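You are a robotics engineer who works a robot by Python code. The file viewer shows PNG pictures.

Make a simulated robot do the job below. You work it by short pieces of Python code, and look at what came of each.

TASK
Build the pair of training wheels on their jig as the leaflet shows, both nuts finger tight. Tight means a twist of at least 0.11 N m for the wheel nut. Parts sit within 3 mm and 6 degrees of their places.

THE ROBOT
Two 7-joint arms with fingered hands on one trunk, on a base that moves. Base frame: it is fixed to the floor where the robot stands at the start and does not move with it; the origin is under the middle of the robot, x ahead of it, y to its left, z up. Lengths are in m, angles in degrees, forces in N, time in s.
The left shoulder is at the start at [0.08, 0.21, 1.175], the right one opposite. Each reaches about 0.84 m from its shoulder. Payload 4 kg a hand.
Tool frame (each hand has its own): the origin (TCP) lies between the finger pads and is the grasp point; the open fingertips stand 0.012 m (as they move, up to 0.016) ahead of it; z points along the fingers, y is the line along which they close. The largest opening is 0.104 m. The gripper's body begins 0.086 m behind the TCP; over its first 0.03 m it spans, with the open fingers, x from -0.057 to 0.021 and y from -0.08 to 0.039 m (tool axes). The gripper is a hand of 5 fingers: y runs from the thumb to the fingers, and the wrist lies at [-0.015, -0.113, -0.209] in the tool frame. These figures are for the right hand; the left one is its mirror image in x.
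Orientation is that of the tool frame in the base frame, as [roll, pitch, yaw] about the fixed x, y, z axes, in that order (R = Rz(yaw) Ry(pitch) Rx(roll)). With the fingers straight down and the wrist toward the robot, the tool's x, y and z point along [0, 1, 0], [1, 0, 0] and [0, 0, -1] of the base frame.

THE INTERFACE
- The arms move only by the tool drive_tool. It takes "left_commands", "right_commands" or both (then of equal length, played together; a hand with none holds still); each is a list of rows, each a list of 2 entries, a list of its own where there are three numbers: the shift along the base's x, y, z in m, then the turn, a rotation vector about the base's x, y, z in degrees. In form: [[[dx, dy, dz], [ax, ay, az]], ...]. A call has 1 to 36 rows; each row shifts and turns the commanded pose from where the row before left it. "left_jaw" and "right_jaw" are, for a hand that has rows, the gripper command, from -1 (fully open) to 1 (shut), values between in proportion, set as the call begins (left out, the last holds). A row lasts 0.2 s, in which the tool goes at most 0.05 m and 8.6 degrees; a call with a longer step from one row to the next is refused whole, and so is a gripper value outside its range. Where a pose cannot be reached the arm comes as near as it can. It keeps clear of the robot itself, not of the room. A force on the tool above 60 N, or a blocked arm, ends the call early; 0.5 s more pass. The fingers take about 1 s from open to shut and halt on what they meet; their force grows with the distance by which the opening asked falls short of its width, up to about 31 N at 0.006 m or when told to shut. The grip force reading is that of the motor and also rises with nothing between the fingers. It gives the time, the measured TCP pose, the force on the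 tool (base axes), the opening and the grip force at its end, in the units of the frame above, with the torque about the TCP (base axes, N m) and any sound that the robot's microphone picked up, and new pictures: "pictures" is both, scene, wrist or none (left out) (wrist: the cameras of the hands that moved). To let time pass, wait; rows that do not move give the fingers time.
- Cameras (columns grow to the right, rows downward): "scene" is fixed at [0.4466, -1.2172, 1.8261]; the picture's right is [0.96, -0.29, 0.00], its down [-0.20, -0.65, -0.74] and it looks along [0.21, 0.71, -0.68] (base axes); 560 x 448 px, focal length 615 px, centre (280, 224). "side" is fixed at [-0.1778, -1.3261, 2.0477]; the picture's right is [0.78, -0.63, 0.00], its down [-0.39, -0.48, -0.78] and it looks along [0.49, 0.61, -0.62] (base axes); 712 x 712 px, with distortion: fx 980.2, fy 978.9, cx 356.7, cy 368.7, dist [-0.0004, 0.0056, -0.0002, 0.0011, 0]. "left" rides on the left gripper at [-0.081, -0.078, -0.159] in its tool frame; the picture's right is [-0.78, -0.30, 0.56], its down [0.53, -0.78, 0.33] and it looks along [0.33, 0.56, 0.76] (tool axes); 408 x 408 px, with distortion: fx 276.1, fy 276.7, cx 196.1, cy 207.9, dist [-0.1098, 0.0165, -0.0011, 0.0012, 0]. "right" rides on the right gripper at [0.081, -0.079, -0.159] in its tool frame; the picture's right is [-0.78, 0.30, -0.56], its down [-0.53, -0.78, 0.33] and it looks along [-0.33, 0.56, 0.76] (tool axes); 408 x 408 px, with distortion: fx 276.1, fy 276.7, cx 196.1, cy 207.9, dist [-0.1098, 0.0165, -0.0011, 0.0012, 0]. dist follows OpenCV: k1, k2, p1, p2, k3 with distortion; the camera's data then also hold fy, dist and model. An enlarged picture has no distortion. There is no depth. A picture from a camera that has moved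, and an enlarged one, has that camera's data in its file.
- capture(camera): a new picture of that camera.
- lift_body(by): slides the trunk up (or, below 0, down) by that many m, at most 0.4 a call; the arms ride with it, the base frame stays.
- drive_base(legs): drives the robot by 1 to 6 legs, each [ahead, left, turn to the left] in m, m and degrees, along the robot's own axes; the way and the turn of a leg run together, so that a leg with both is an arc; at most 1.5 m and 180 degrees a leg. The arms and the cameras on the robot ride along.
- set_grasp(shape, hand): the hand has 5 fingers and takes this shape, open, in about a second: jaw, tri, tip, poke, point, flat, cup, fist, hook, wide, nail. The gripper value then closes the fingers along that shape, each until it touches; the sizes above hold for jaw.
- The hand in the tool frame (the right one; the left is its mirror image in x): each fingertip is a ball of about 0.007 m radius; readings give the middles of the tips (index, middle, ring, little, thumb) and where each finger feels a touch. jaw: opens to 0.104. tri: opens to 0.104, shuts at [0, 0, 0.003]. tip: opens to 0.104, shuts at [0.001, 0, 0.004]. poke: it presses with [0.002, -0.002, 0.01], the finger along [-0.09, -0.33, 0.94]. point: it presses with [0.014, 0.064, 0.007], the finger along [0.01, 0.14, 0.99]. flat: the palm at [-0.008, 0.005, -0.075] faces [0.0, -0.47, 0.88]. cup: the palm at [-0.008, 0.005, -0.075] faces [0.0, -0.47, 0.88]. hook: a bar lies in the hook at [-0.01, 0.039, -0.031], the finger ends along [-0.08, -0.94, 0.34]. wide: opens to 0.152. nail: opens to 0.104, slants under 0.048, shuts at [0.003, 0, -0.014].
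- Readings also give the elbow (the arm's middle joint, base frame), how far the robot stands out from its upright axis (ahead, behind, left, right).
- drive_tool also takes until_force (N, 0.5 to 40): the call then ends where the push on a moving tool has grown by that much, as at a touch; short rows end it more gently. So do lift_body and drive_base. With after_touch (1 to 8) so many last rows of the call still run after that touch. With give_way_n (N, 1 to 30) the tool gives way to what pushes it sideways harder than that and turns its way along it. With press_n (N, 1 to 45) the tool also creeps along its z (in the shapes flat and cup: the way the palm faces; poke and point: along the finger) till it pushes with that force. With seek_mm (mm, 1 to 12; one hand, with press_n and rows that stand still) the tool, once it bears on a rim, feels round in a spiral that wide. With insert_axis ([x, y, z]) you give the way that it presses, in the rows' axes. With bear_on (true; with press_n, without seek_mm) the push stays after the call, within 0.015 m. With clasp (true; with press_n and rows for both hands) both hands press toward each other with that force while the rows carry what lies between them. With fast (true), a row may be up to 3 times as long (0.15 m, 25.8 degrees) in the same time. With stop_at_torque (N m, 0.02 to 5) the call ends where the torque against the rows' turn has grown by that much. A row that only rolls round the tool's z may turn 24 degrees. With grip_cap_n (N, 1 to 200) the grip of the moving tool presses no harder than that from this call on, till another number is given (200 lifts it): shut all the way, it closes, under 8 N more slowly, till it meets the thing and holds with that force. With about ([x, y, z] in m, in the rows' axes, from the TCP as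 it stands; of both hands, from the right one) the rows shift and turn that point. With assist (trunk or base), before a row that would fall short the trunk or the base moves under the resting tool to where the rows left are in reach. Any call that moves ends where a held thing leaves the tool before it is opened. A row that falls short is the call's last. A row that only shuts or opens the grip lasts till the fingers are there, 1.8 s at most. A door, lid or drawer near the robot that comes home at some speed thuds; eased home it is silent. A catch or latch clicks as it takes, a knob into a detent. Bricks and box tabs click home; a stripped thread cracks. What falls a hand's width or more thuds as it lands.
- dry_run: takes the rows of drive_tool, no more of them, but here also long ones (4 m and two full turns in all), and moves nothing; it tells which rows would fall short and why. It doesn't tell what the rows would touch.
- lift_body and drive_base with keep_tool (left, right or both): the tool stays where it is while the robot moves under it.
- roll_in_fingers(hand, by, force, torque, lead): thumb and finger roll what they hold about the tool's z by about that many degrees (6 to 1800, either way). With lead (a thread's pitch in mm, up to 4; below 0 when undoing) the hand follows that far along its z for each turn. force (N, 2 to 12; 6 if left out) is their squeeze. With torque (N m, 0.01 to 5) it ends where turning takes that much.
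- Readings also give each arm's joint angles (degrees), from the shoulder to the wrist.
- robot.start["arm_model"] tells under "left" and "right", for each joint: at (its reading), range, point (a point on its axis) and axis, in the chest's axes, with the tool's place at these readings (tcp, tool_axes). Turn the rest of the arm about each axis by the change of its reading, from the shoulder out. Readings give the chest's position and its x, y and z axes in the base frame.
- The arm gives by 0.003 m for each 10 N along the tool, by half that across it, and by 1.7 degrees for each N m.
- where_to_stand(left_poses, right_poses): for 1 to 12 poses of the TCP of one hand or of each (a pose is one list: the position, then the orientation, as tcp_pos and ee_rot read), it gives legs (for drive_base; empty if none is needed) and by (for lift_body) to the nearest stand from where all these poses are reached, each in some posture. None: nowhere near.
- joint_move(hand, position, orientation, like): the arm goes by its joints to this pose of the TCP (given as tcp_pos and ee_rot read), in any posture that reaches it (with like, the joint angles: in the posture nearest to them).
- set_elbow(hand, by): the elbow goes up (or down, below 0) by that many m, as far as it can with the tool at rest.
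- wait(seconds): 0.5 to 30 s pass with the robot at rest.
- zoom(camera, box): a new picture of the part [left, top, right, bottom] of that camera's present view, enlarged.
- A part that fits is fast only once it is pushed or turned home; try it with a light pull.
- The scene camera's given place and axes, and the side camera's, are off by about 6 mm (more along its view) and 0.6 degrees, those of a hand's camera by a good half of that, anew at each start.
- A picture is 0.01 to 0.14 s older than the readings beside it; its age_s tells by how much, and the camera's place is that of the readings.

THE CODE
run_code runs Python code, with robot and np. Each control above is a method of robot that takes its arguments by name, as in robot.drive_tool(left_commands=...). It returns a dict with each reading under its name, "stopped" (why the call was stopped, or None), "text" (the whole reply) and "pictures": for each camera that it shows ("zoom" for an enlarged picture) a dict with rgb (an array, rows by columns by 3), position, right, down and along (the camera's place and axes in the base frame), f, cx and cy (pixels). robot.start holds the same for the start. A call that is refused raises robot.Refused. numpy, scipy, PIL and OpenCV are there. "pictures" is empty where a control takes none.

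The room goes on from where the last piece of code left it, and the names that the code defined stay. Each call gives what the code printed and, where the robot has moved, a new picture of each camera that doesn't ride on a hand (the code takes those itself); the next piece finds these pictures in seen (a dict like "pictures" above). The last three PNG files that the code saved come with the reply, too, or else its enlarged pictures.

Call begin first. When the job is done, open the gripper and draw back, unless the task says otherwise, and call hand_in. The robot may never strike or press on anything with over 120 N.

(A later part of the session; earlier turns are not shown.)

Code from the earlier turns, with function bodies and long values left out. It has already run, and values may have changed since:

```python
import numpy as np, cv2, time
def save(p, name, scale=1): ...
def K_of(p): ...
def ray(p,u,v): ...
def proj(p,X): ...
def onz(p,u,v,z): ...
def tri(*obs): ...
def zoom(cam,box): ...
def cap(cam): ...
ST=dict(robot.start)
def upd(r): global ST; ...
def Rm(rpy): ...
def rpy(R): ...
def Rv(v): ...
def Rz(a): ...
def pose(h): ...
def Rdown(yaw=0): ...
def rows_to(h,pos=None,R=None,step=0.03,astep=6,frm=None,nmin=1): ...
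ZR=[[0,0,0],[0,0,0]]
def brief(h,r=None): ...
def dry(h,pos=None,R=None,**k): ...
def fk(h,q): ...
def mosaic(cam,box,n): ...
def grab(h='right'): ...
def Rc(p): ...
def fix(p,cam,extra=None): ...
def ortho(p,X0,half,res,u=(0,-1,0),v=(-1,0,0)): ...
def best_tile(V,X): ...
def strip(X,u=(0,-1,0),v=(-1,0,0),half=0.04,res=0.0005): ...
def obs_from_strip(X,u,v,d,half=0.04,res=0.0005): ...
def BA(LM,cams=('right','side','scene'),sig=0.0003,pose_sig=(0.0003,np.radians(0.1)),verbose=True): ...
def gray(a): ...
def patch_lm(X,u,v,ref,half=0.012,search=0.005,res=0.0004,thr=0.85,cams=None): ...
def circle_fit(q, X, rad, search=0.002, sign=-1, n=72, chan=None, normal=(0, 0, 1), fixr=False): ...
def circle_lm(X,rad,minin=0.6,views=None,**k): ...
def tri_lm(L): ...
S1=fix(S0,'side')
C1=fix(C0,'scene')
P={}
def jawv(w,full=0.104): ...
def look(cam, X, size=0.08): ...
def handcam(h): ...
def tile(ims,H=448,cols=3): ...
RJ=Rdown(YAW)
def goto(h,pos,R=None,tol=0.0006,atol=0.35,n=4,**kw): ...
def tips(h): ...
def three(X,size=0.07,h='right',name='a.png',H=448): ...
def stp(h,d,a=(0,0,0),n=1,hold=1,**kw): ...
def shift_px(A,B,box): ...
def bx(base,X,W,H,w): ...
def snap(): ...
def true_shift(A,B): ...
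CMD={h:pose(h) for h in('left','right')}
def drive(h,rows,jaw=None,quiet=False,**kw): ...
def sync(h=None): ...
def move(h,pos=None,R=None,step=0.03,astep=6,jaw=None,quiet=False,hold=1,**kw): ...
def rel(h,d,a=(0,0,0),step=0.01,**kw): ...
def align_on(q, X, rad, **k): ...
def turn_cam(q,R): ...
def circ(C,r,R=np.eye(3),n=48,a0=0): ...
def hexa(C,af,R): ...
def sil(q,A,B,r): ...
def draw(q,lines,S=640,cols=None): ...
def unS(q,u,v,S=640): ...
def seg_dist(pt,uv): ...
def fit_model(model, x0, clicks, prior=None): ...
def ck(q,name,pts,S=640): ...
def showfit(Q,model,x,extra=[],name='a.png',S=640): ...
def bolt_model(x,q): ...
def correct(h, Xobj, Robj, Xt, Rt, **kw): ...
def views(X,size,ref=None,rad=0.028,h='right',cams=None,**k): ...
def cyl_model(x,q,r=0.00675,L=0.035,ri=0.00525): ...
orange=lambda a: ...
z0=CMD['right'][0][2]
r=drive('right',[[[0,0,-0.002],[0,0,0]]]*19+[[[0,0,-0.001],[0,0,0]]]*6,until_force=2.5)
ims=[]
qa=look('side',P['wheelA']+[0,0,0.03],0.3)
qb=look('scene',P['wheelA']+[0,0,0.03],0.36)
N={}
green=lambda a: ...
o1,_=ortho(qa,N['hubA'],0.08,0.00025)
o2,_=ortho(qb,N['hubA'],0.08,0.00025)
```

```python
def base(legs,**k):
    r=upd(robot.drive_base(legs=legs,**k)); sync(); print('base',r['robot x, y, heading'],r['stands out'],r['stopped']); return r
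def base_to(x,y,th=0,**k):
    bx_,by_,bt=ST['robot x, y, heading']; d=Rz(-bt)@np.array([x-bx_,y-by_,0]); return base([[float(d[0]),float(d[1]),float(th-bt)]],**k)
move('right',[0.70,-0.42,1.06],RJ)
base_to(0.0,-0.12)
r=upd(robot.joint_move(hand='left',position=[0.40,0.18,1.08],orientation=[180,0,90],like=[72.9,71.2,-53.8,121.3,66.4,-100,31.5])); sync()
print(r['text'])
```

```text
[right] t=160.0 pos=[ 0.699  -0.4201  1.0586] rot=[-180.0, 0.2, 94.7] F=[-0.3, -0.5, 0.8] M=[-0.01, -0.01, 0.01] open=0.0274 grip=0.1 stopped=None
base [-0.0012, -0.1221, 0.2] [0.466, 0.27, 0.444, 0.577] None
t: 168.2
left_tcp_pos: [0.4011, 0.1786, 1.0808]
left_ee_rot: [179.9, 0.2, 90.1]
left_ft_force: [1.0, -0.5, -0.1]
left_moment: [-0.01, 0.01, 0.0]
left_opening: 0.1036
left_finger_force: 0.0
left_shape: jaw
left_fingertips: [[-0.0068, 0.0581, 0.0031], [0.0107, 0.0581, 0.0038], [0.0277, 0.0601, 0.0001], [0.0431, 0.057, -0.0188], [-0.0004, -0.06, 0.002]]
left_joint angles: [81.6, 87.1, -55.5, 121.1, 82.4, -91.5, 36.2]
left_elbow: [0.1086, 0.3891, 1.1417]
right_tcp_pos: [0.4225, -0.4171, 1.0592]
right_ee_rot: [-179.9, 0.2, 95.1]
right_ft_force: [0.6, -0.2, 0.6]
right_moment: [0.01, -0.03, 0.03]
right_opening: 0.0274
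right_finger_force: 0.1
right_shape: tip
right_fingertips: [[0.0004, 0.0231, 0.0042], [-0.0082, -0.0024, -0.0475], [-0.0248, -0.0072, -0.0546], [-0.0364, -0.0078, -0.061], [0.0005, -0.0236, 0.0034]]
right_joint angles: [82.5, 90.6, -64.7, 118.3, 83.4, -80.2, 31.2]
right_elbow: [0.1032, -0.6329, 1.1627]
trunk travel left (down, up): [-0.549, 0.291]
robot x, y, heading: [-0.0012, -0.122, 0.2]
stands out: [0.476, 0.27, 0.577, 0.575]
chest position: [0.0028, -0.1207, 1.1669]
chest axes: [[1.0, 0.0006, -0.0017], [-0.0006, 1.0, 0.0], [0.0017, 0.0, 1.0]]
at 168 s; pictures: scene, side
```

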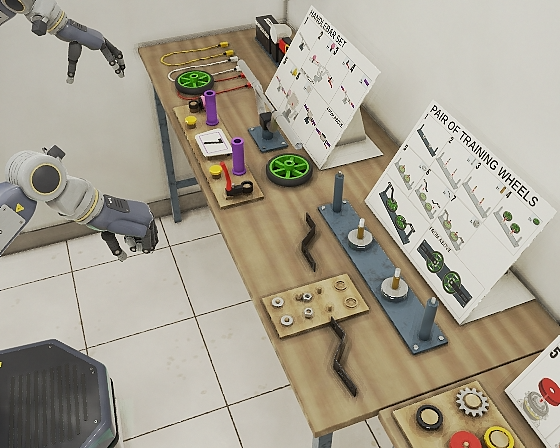

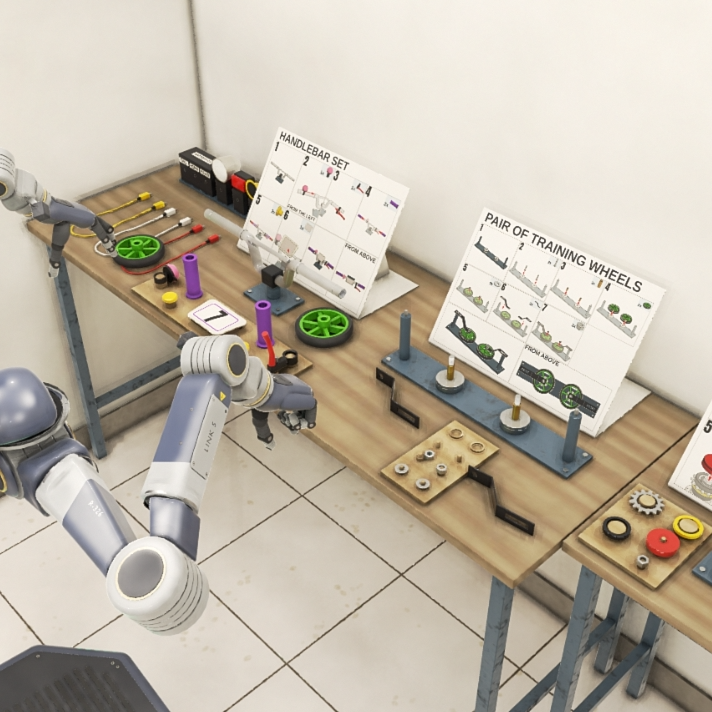

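```python
REF={'sideB':look('side',[0.72,0.6,0.81],0.45),'sceneB':look('scene',[0.72,0.6,0.81],0.5),'sideA':look('side',[0.78,0.0,0.82],0.5),'sceneA':look('scene',[0.78,0.0,0.82],0.55)}
def plan(q,C,half=0.2,res=0.0005,grid=0.05):
    im,ok=ortho(q,C,half,res); im=im.copy(); n=int(round(half/res))
    for x_ in np.arange(np.ceil((C[0]-half)/grid)*grid,C[0]+half,grid):
        v=int(round(n-(x_-C[0])/res)); cv2.line(im,(0,v),(2*n,v),(0,255,255),1); cv2.putText(im,f'{x_:.2f}',(2,v-2),0,0.4,(255,0,0),1)
    for y_ in np.arange(np.ceil((C[1]-half)/grid)*grid,C[1]+half,grid):
        u=int(round(n-(y_-C[1])/res)); cv2.line(im,(u,0),(u,2*n),(0,255,255),1); cv2.putText(im,f'{y_:.2f}',(u+2,12),0,0.4,(255,0,0),1)
    return im
save(np.hstack([plan(REF[k],[0.8,-0.07,0.803]) for k in('sideA','sceneA')]),'a.png')
```

```text
at 168 s; pictures: a.png
```

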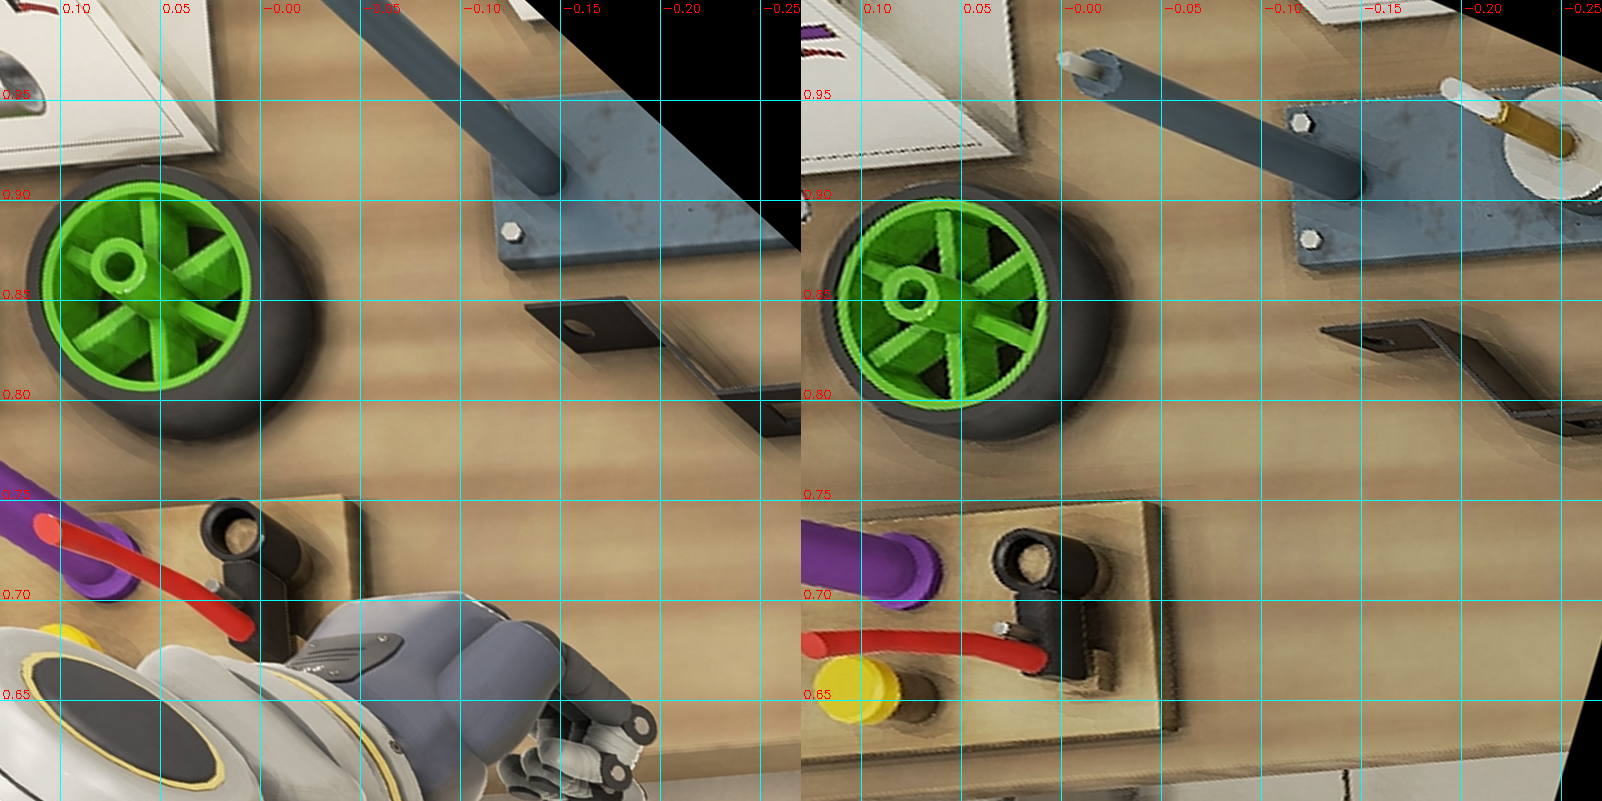

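```python
base_to(0.26,0.10)
r=upd(robot.set_grasp(shape='point',hand='right')); print(r['right_fingertips'],r['right_opening'],pose('right')[0]); sync()
X=pose('right')[0]+[0,0,0.05]
ims=[look(c,X,0.22) for c in('right','scene','side')]; save(tile(ims,500),'a.png')
```

```text
base [0.2645, 0.1008, -0.2] [0.477, 0.27, 0.577, 0.575] None
[[0.013, 0.0646, -0.0013], [-0.0101, -0.0076, -0.0524], [-0.0254, -0.0109, -0.0589], [-0.037, -0.0111, -0.0621], [0.0191, 0.0337, -0.0269]] 0.0 [ 0.6858 -0.1959  1.0596]
at 172 s; pictures: scene, side, a.png
```

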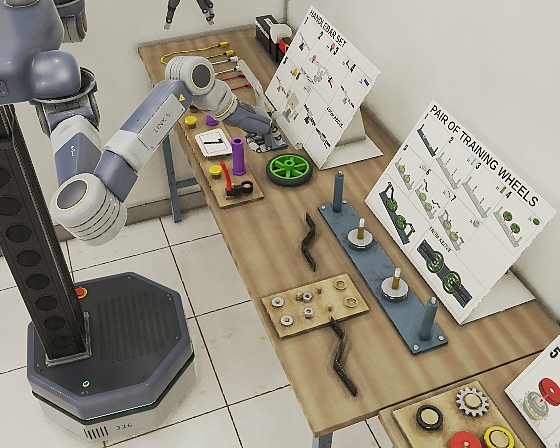

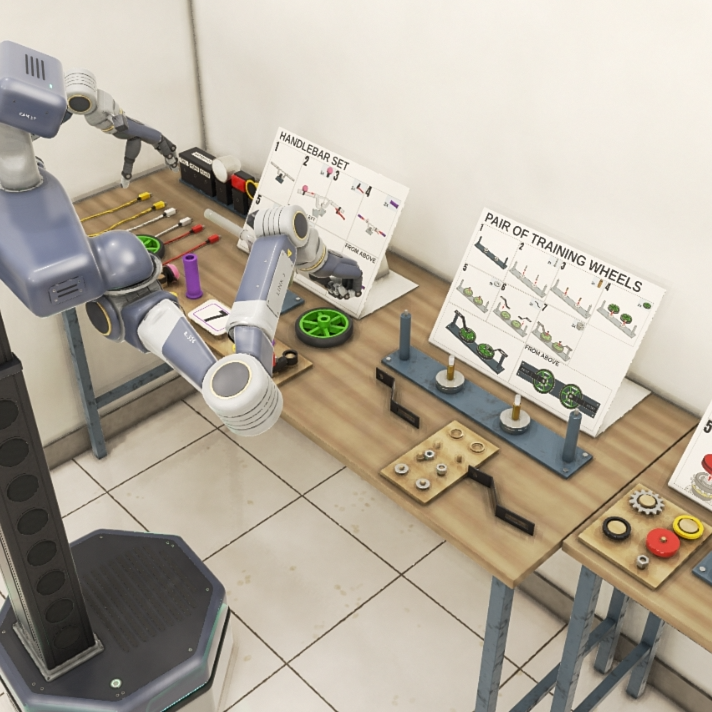

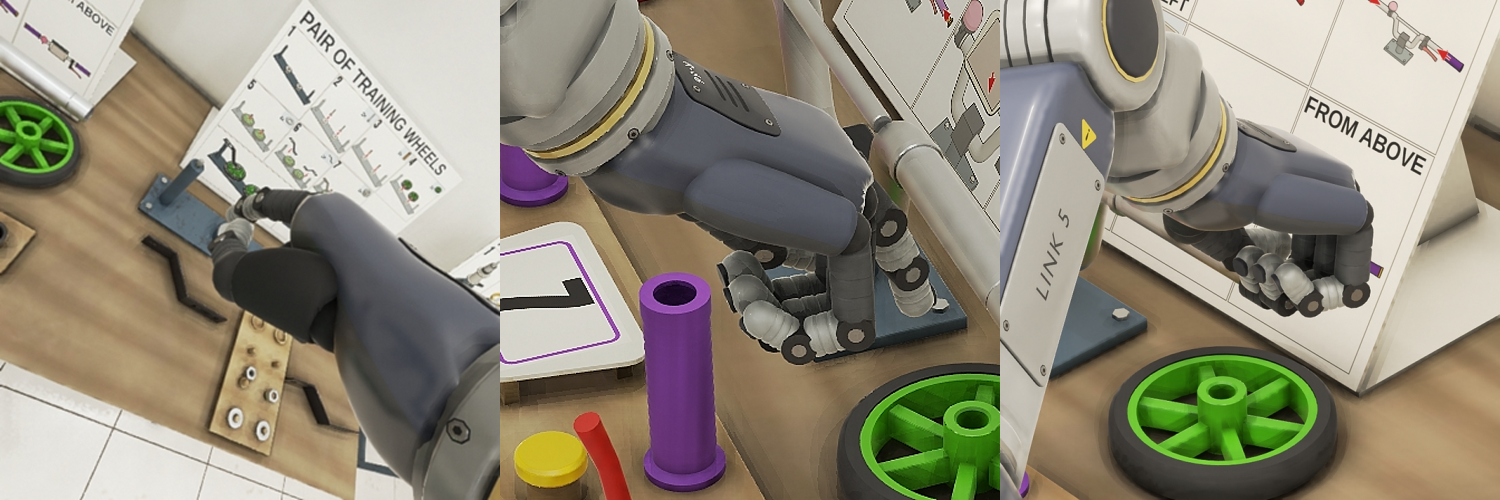

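```python
RP=Rv([0,0,40])@Rv([0,-4,0])@Rdown(0); FTIP=np.array([0.0135,0.0645,-0.001])
def tcp_for(X,R,o): return np.array(X,float)-R@o
dry('right',tcp_for([0.775,-0.05,1.0],RP,FTIP),RP)
move('right',tcp_for([0.775,-0.05,1.0],RP,FTIP),RP)
move('right',tcp_for([0.785,-0.03,0.86],RP,FTIP),RP,step=0.02)
print(ST['right_joint angles'],tips('right'))
X=[0.81,0.0,0.86]
ims=[look(c,X,0.25) for c in('right','scene','side')]; save(tile(ims,600),'a.png')
q=look('right',N['hubA'],0.07); print(circle_fit(q,N['hubA'],0.0072,search=0.003,sign=1))
```

```text
every row is in reach
right fingertips at the last pose, as now bent (base frame): [[0.774, -0.051, 1.0], [0.731, -0.118, 1.046], [0.739, -0.131, 1.052], [0.746, -0.141, 1.055], [0.746, -0.067, 1.024]]
[right] t=174.8 pos=[ 0.7348 -0.1032  0.9947] rot=[175.9, -0.4, 130.0] F=[1.2, 0.6, 0.1] M=[-0.01, 0.02, -0.04] open=0.0 grip=0.1 stopped=None
[right] t=176.8 pos=[ 0.7432 -0.0812  0.8552] rot=[176.0, -0.4, 130.0] F=[0.3, -0.2, 0.2] M=[-0.01, -0.01, -0.01] open=0.0 grip=0.1 stopped=None
[68.8, 61.4, -94.3, 103.9, 65.4, -52.0, -6.0] [[ 0.7819 -0.0301  0.8598]
 [ 0.7408 -0.0961  0.9122]
 [ 0.7484 -0.1093  0.9176]
 [ 0.7563 -0.1199  0.9209]
 [ 0.7543 -0.0491  0.8846]]
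(array([0.8375, 0.034 , 0.8355]), np.float64(0.007253086656519442), np.float64(1.0))
at 177 s; pictures: scene, side, a.png
```

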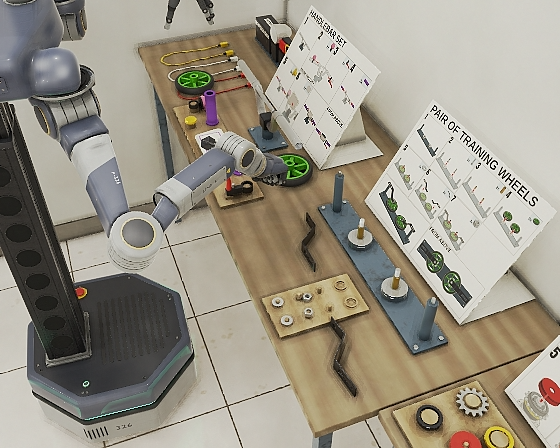

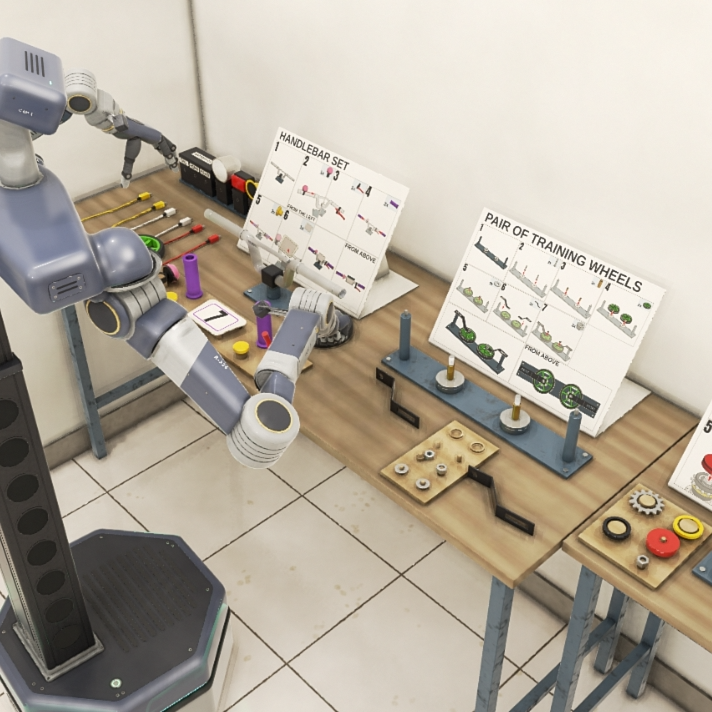

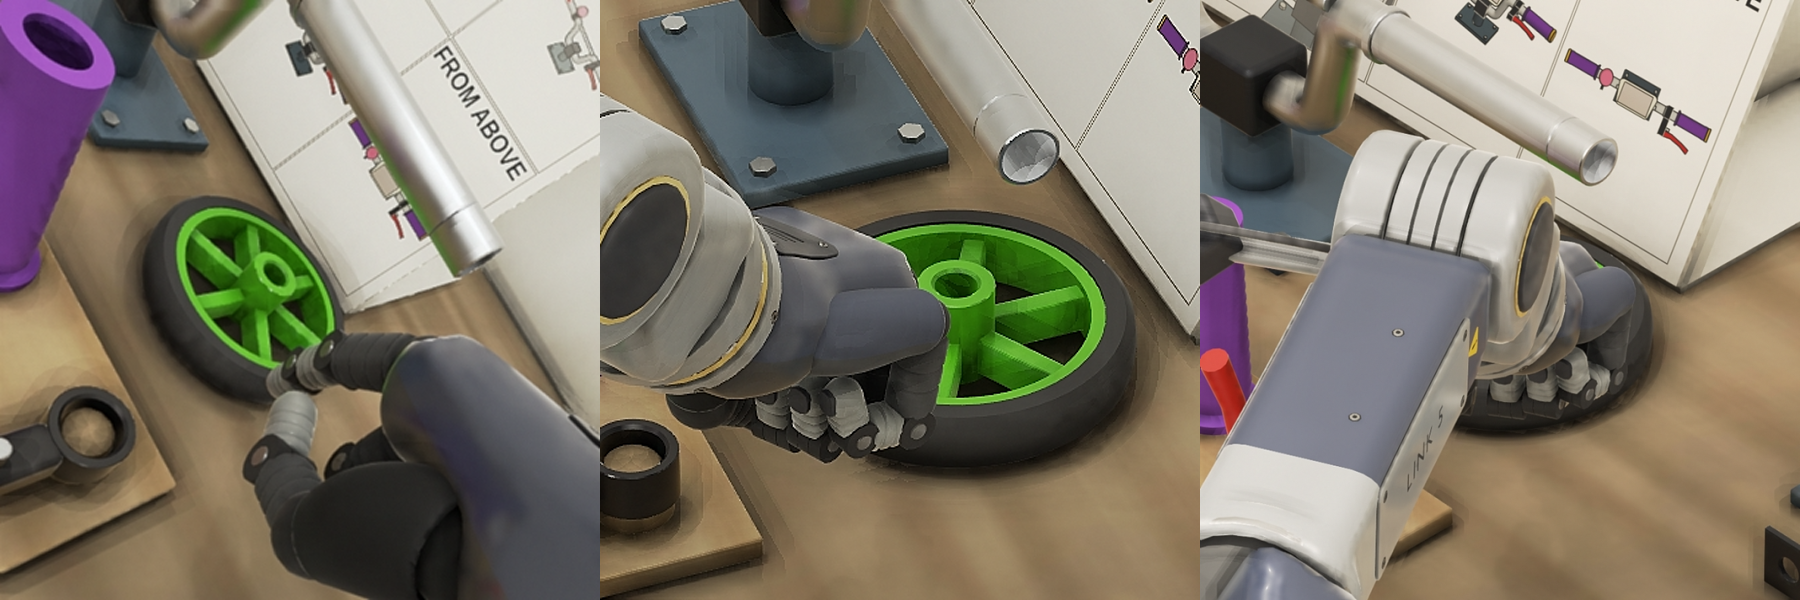

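```python
r=move('right',tcp_for([0.811,0.0125,0.842],RP,FTIP),RP,step=0.005,until_force=3)
i1=look('right',[0.815,0.012,0.83],0.14)
if not r['stopped']:
    r=move('right',tcp_for([0.811,0.0125,0.8155],RP,FTIP),RP,step=0.003,until_force=2.5)
print(tips('right'),ST.get('right_touch'))
ims=[i1,look('right',[0.815,0.012,0.83],0.14),look('scene',[0.82,0.01,0.87],0.22)]; save(tile(ims,600),'a.png')
```

```text
[right] t=179.4 pos=[ 0.7697 -0.0384  0.8357] rot=[176.2, 0.2, 129.9] F=[0.6, 0.4, 0.1] M=[0.01, -0.01, 0.0] open=0.0 grip=0.0 stopped=None
[right] t=181.6 pos=[ 0.7706 -0.0403  0.8083] rot=[176.2, 0.2, 129.9] F=[0.3, 0.4, -0.7] M=[-0.02, -0.06, 0.01] open=0.0 grip=0.2 stopped=None
[[ 0.8106  0.0114  0.8123]
 [ 0.768  -0.0546  0.8654]
 [ 0.7755 -0.0678  0.871 ]
 [ 0.7834 -0.0783  0.8744]
 [ 0.7816 -0.0079  0.8374]] [[0.0145, 0.0552, -0.0092], None, None, None, None]
at 182 s; pictures: scene, side, a.png
```

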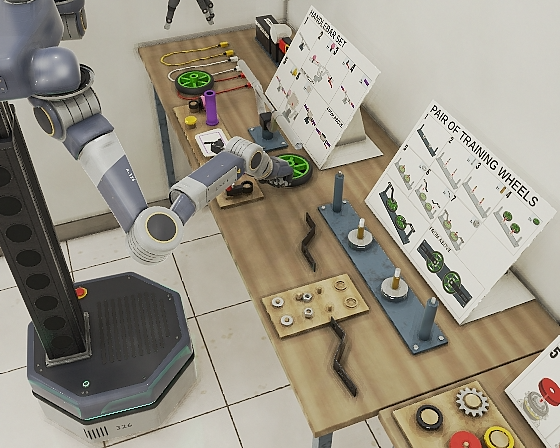

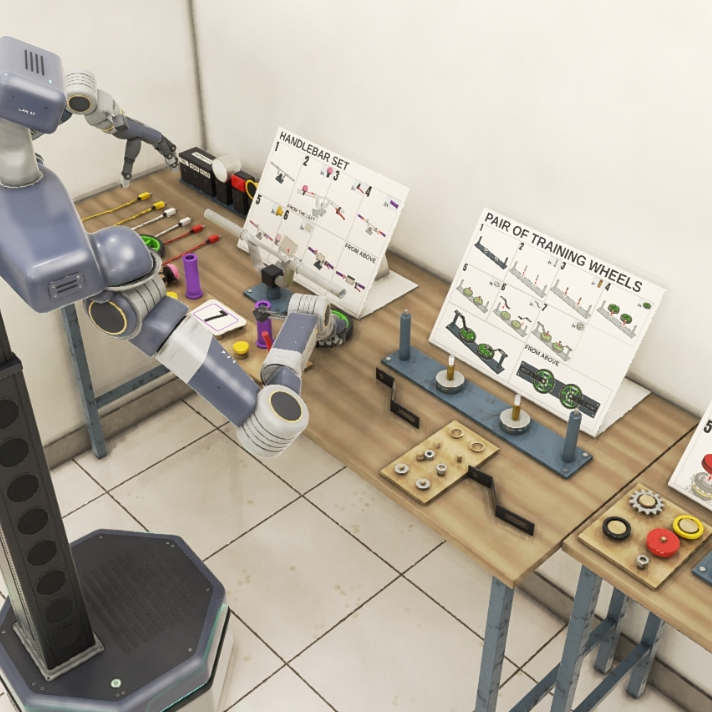

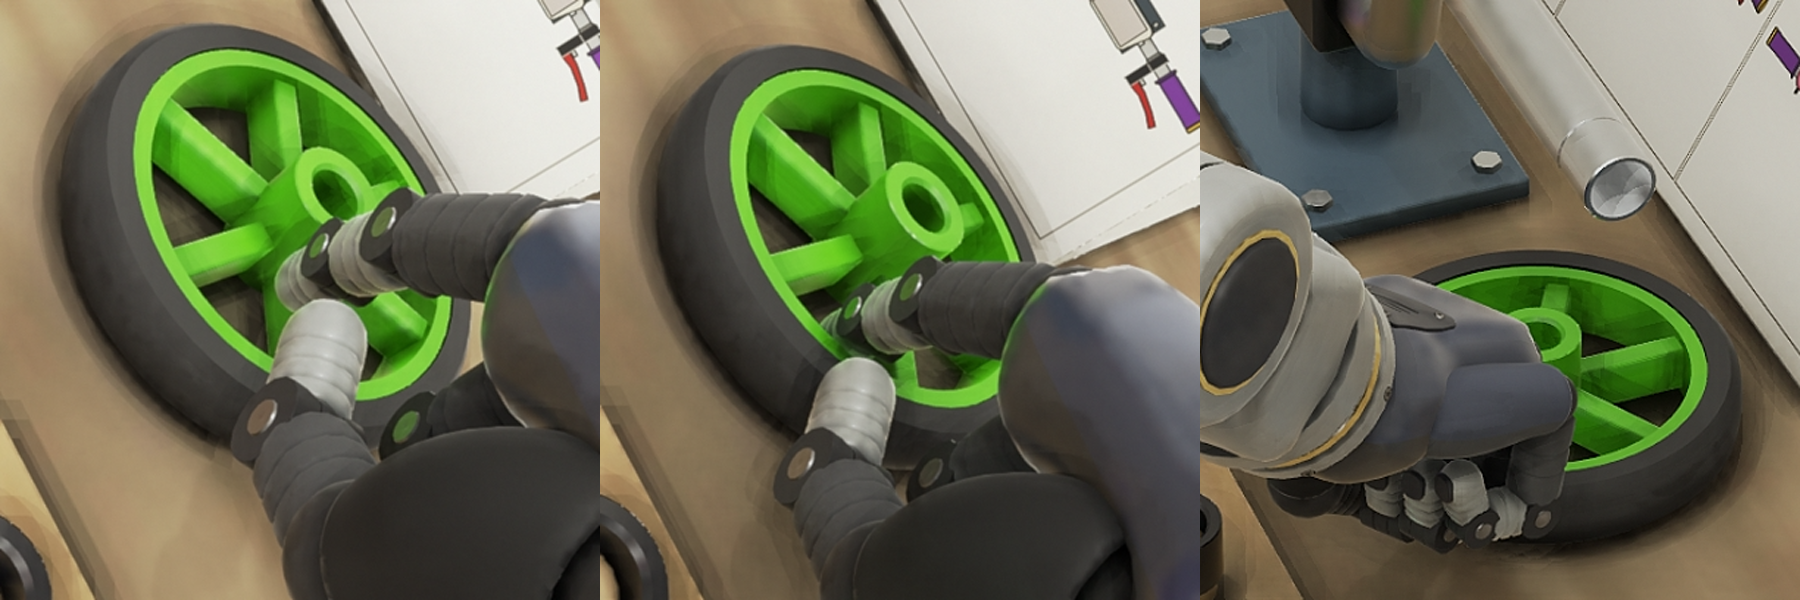

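```python
def hub_seen(X,h='right',search=0.006):
    q=look(h,X,0.06); c=circle_fit(q,X,0.0072,search=search,sign=1)
    if c: c=circle_fit(q,c[0],0.0072,search=0.002,sign=1)
    return c,q
HA=np.array([0.8375,0.034,0.8355]); ims=[]
r=rel('right',[0.001,-0.006,0.002],step=0.003,until_force=5)
for i in range(2):
    r=rel('right',[0,-0.025,0],step=0.004,until_force=5)
    q=look('right',HA+[0,-0.025,0],0.15); ims.append(plan(q,[0.83,0.0,0.8355],0.08,0.0003,0.02))
    print(ST.get('right_touch'))
    HA=HA+[0,-0.022,0]
    if r['stopped']: break
save(np.hstack(ims),'a.png')
```

```text
[right] t=182.8 pos=[ 0.7722 -0.0458  0.8121] rot=[175.9, -0.2, 129.9] F=[0.4, 0.2, 0.4] M=[-0.04, 0.0, 0.02] open=0.0 grip=0.0 stopped=None
[right] t=184.6 pos=[ 0.7719 -0.071   0.8124] rot=[175.9, -0.2, 129.9] F=[0.7, 0.0, 0.3] M=[0.01, 0.02, 0.01] open=0.0959 grip=0.1 stopped=None
[[0.0113, 0.0571, -0.0051], None, None, None, None]
[right] t=186.5 pos=[ 0.7711 -0.0962  0.8132] rot=[175.9, -0.2, 129.9] F=[-0.5, -0.3, 0.6] M=[0.02, -0.01, -0.01] open=0.0001 grip=0.1 stopped=None
[[0.0122, 0.0618, -0.0022], None, None, None, None]
at 187 s; pictures: scene, side, a.png
```

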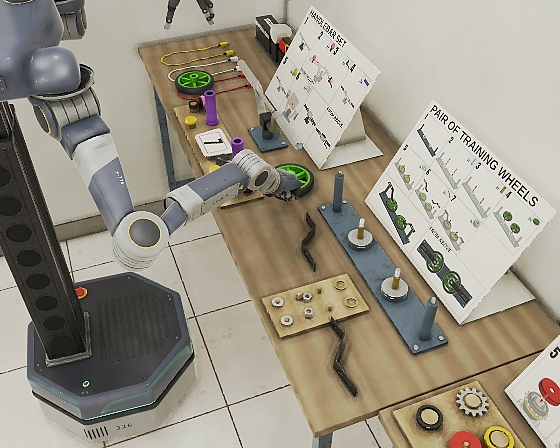

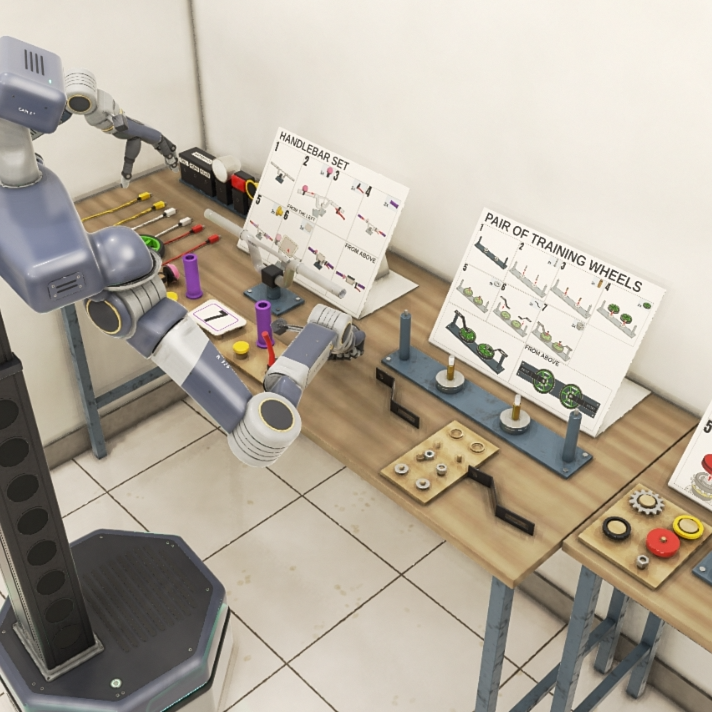

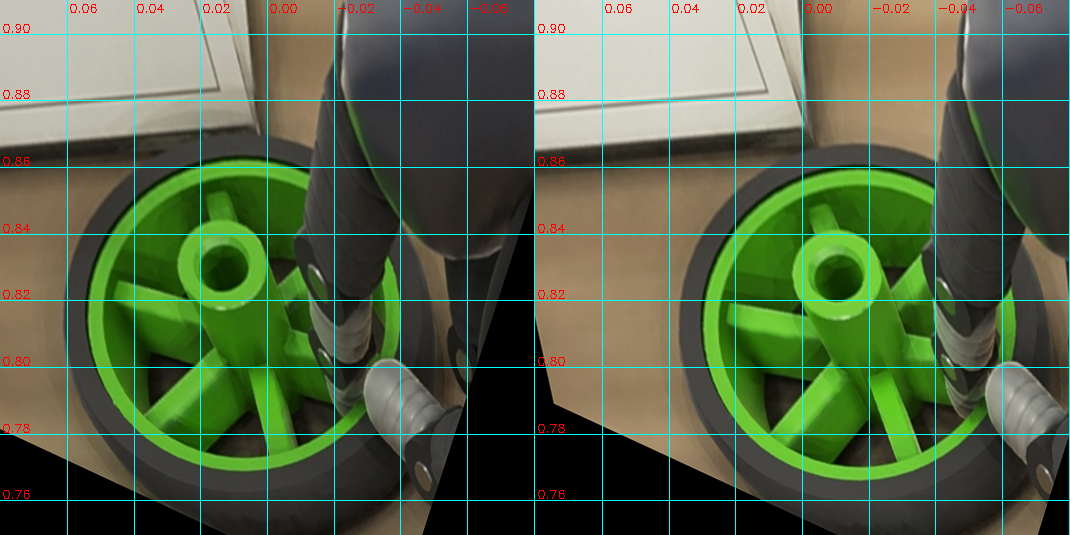

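```python
r=rel('right',[0.002,-0.03,0.001],step=0.004,until_force=4)
q=look('right',[0.826,-0.04,0.83],0.2); 
ims=[plan(q,[0.82,-0.05,0.8355],0.09,0.0003,0.02),look('scene',[0.81,-0.12,0.85],0.22),look('side',[0.81,-0.12,0.85],0.22)]
save(tile(ims,600),'a.png')
```

```text
[right] t=188.9 pos=[ 0.7735 -0.1258  0.8118] rot=[175.9, -0.2, 129.9] F=[0.1, 0.5, 0.5] M=[0.0, -0.01, 0.01] open=0.0001 grip=0.0 stopped=None
at 189 s; pictures: scene, side, a.png
```

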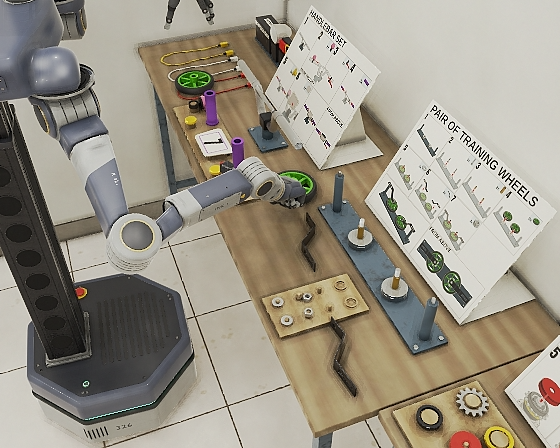

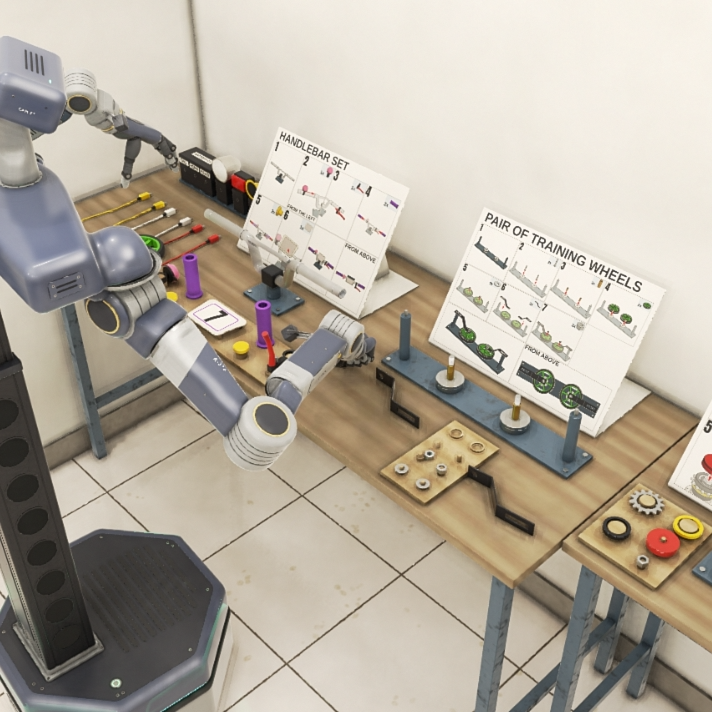

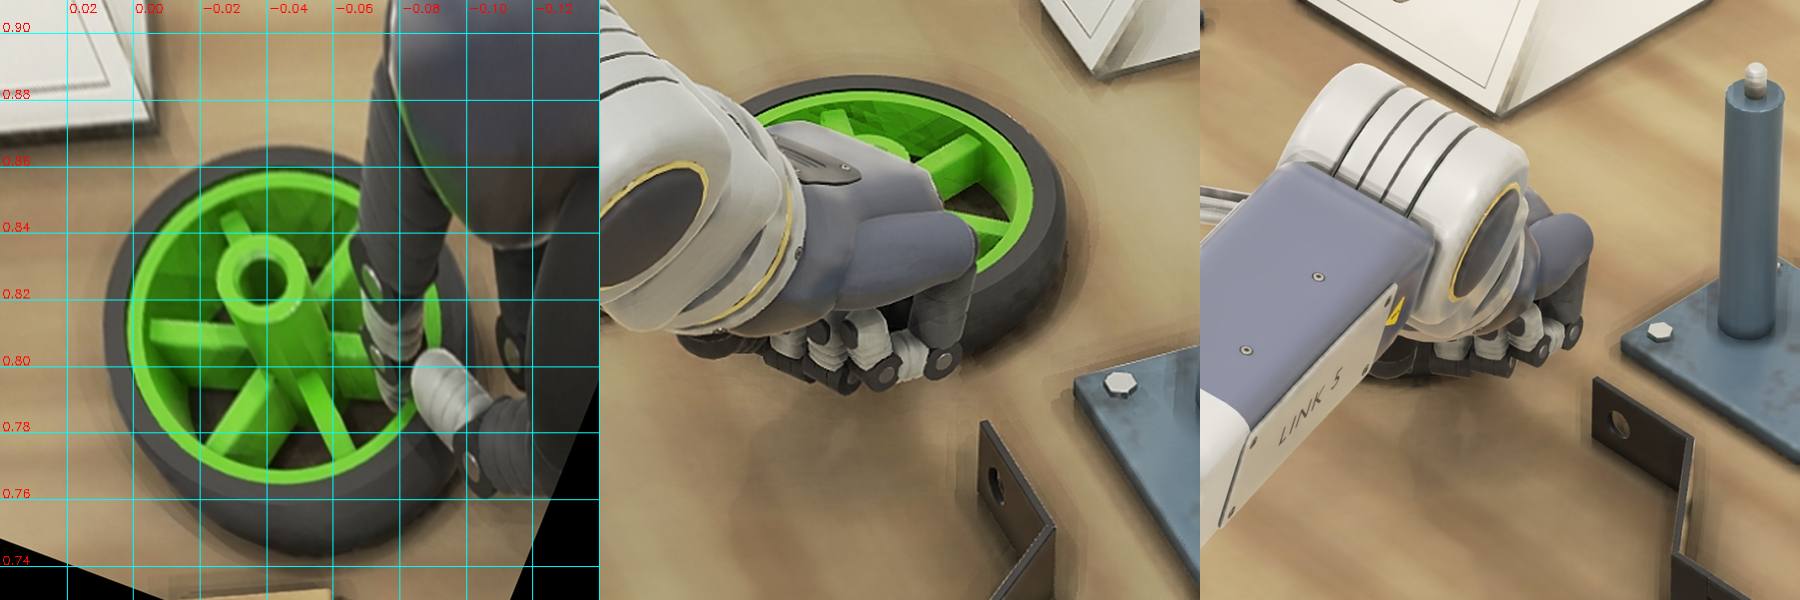

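```python
print(tri(unS(ims[1],282,376,600),unS(ims[2],341,353,600)),tri(unS(ims[1],338,364,600),unS(ims[2],375,331,600)))
r=rel('right',[-0.005,-0.025,0],step=0.004,until_force=4)
rel('right',[0.001,0.002,0],step=0.004)
rel('right',[0,0,0.03],step=0.005); rel('right',[-0.01,-0.01,0.10],step=0.02)
r=upd(robot.set_grasp(shape='tip',hand='right')); sync()
drive('right',[ZR]*4,jaw=jawv(0.042),quiet=True)
move('right',[0.81,-0.075,0.96],Rdown(20))
q=look('right',[0.823,-0.063,0.8355],0.17); save(plan(q,[0.82,-0.06,0.8355],0.08,0.00025,0.02),'a.png')
```

```text
(array([ 0.7897, -0.1688,  0.8654]), [0.08, 0.08]) (array([ 0.8069, -0.1673,  0.8653]), [0.7, 0.7])
[right] t=190.9 pos=[ 0.7688 -0.1504  0.8124] rot=[175.9, -0.2, 129.9] F=[0.2, 0.1, 0.1] M=[-0.03, 0.01, 0.02] open=0.0961 grip=0.2 stopped=None
[right] t=191.5 pos=[ 0.7694 -0.1471  0.8127] rot=[175.9, -0.2, 129.9] F=[-0.7, -0.4, -0.1] M=[-0.01, -0.03, -0.01] open=0.0 grip=0.1 stopped=None
[right] t=193.3 pos=[ 0.7692 -0.1479  0.8432] rot=[175.9, -0.2, 129.9] F=[-0.3, -0.3, 0.0] M=[-0.01, 0.03, -0.03] open=0.0 grip=0.0 stopped=None
[right] t=194.9 pos=[ 0.7596 -0.158   0.945 ] rot=[175.9, -0.2, 129.9] F=[0.4, -0.8, -0.3] M=[0.01, -0.04, 0.0] open=0.0 grip=0.0 stopped=None
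[right] t=199.4 pos=[ 0.8095 -0.0754  0.9594] rot=[179.8, 0.3, 110.3] F=[-0.1, 0.2, 0.8] M=[0.0, -0.02, 0.01] open=0.0418 grip=0.1 stopped=None
at 199 s; pictures: scene, side, a.png
```

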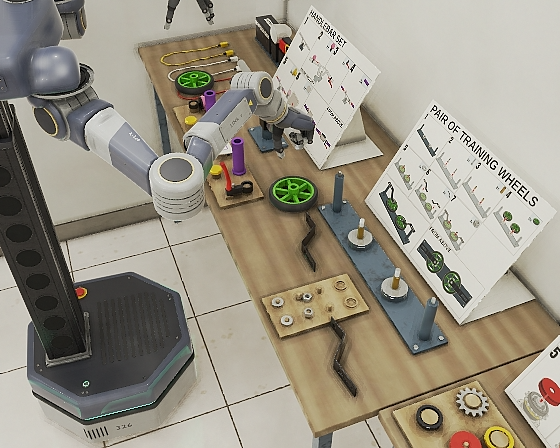

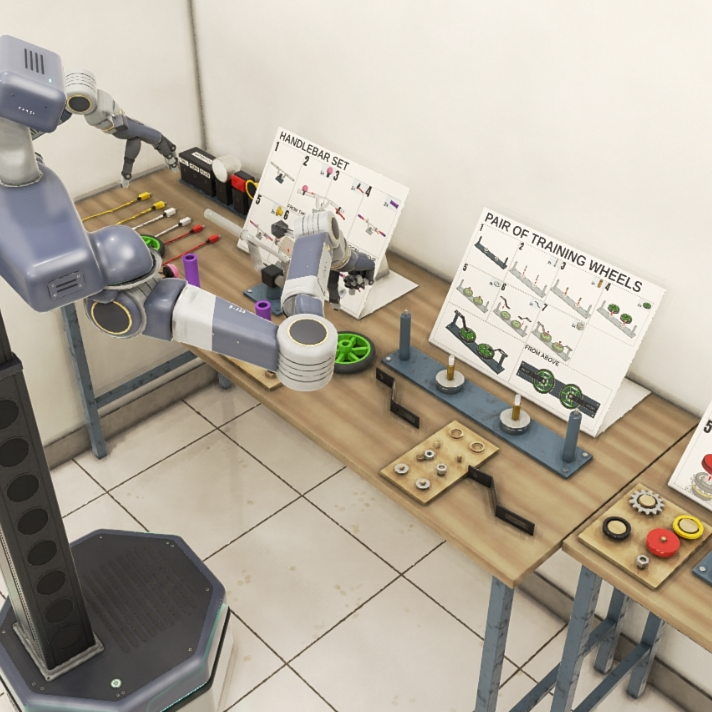

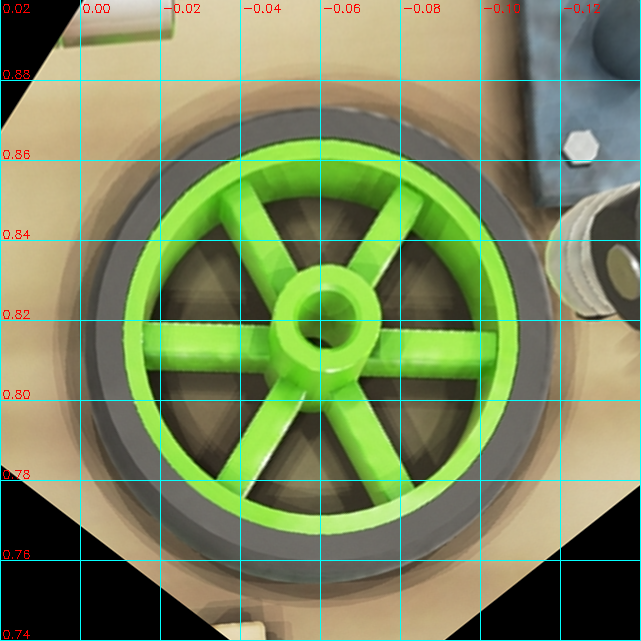

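```python
c,q=hub_seen([0.821,-0.062,0.8355]); print(c)
qs=look('scene',c[0],0.06); print(circle_fit(qs,c[0],0.0072,search=0.003,sign=1))
HA=c[0].copy(); R0=Rdown(0); PC=np.array([0.0002,-0.0022,0])
t=HA-R0@PC
move('right',[t[0],t[1]-0.008,0.95],R0)
move('right',[t[0],t[1],0.86],R0,step=0.01,until_force=3)
c,q=hub_seen(HA,search=0.004); e=pose('right')[0]-c[0]+R0@PC; e[2]=0; print('off',e*1000)
move('right',np.r_[CMD['right'][0][:2]-0.7*e[:2],0.8305],R0,step=0.004,hold=2)
c,q=hub_seen(HA,search=0.004); e=pose('right')[0]-c[0]+R0@PC; e[2]=0; print('off',e*1000)
ims=three(HA,0.1,H=600)
```

```text
(array([ 0.8202, -0.0615,  0.8355]), np.float64(0.007374215646483172), np.float64(0.7777777777777778))
(array([ 0.8207, -0.0637,  0.8355]), np.float64(0.007368889892282245), np.float64(0.9861111111111112))
[right] t=200.6 pos=[ 0.8226 -0.0694  0.9498] rot=[-180.0, -0.1, 90.0] F=[-0.4, -0.9, -0.9] M=[0.04, 0.0, -0.02] open=0.0418 grip=0.2 stopped=None
[right] t=204.7 pos=[ 0.824  -0.0617  0.859 ] rot=[-180.0, -0.1, 90.1] F=[0.7, 0.8, 0.3] M=[0.0, -0.03, 0.04] open=0.0418 grip=0.0 stopped=None
off [ 0.7971 -1.1238  0.    ]
[right] t=206.8 pos=[ 0.8206 -0.0611  0.8299] rot=[-179.9, 0.0, 90.1] F=[-0.1, -0.3, 0.1] M=[0.02, -0.02, 0.02] open=0.0418 grip=0.1 stopped=None
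off [-2.1794 -0.5743  0.    ]
at 207 s; pictures: scene, side, a.png
```

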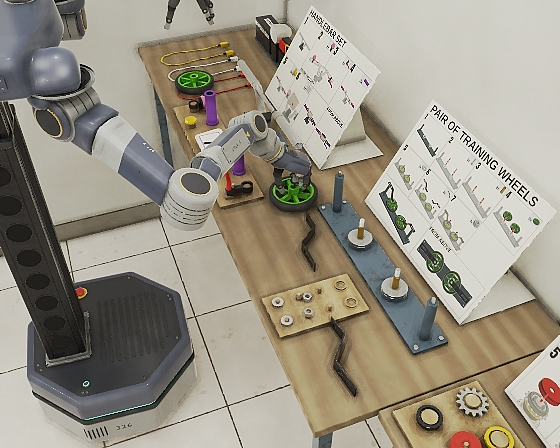

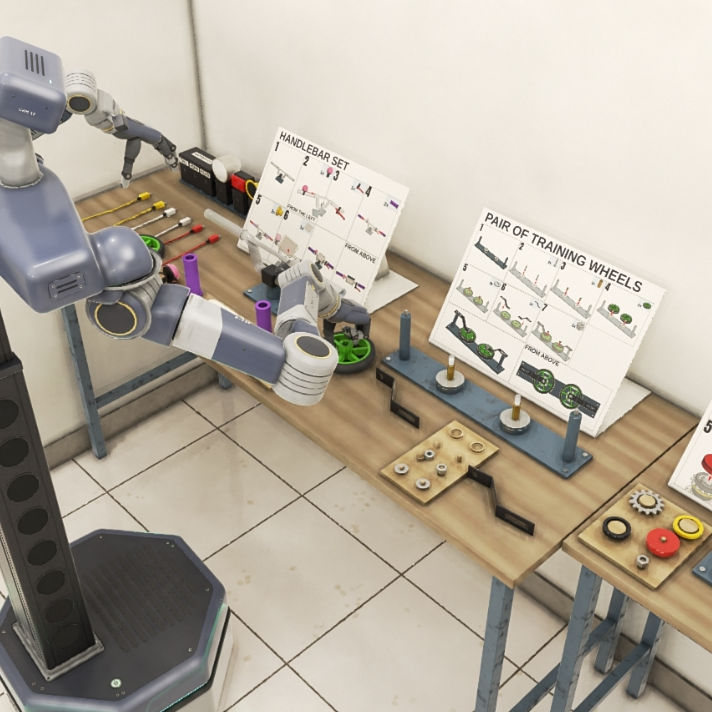

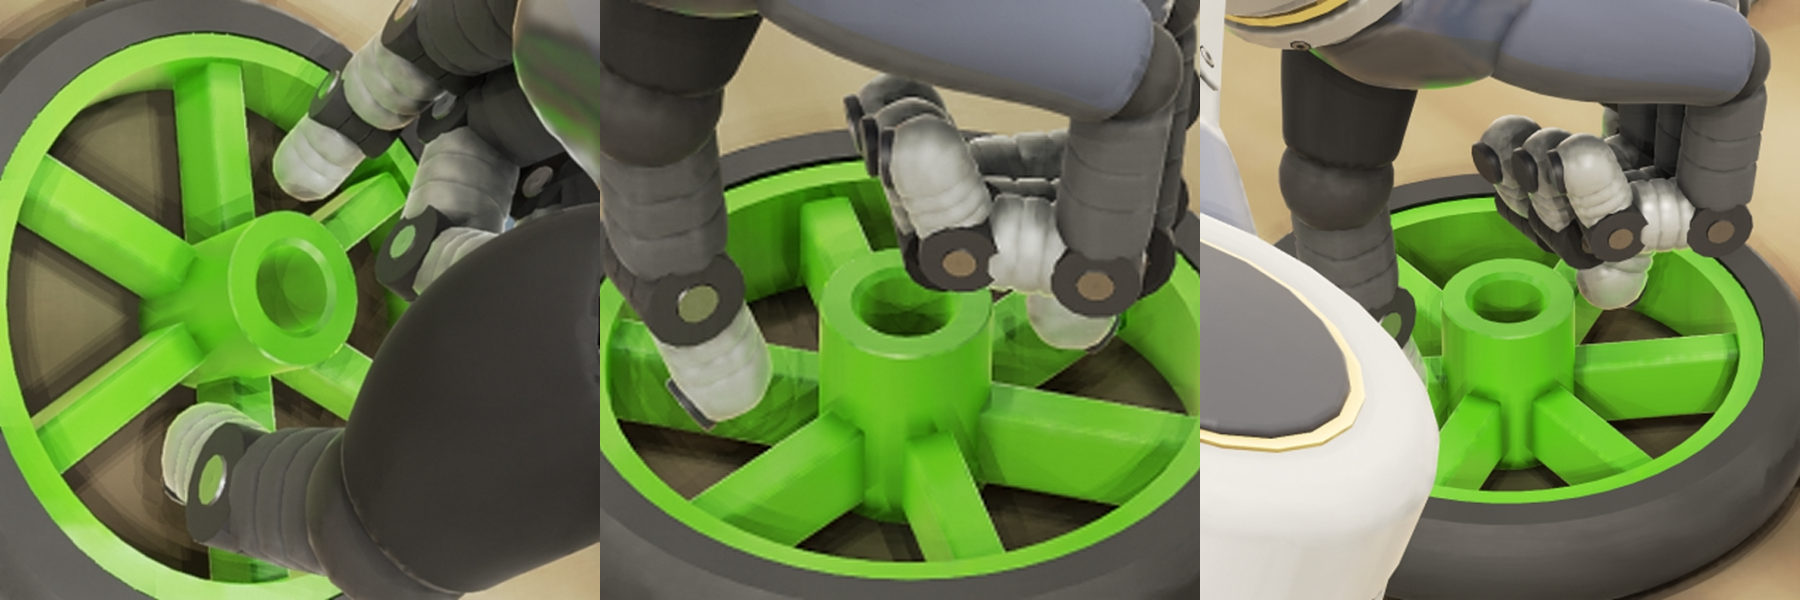

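```python
def circ_tri(Qs,X,rad,**k):
    obs=[]
    for q in Qs:
        c=circle_fit(q,X,rad,**k)
        if c and c[2]>0.35: obs.append((q,*proj(q,c[0])))
    return tri(*obs) if len(obs)>1 else None
print(circ_tri(ims,HA,0.0072,search=0.003,sign=1))
rel('right',[0.0015,0.0003,-0.0005])
r=drive('right',[ZR]*6,jaw=1,grip_cap_n=15); print(ST['right_fingertips'],ST.get('right_touch'))
rel('right',[0,0,0.015],step=0.004)
r=upd(robot.wait(seconds=1)); print(r['right_mean force'],r['right_finger_force'],r['right_opening'])
ims=three(HA+[0,0,0.01],0.14,H=600)
print(circ_tri(ims,HA+[0,0,0.014],0.0072,search=0.003,sign=1))
```

```text
(array([ 0.8216, -0.0614,  0.8336]), [0.11, 0.21, 0.29])
[right] t=207.3 pos=[ 0.8228 -0.06    0.8281] rot=[-179.9, 0.0, 90.1] F=[-0.3, 0.4, -0.5] M=[-0.05, -0.02, -0.04] open=0.0418 grip=0.0 stopped=None
[right] t=209.6 pos=[ 0.8228 -0.0601  0.828 ] rot=[-180.0, 0.0, 90.1] F=[-0.2, 0.4, 0.7] M=[0.01, -0.01, -0.04] open=0.0232 grip=14.9 stopped=None
[[0.0004, 0.0177, 0.0036], [-0.0085, -0.0043, -0.0576], [-0.0255, -0.0064, -0.0637], [-0.0376, -0.0062, -0.0701], [0.0002, -0.0173, 0.0041]] [[-0.0008, 0.0136, 0.0039], None, None, None, [-0.0009, -0.0118, 0.0028]]
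[right] t=210.8 pos=[ 0.8223 -0.0608  0.8438] rot=[-179.9, -0.1, 90.1] F=[0.2, 1.2, -1.0] M=[-0.02, 0.01, 0.03] open=0.0232 grip=14.8 stopped=None
[-0.34, 0.02, -1.2] 15.1 0.0232
None
at 212 s; pictures: scene, side, a.png
```

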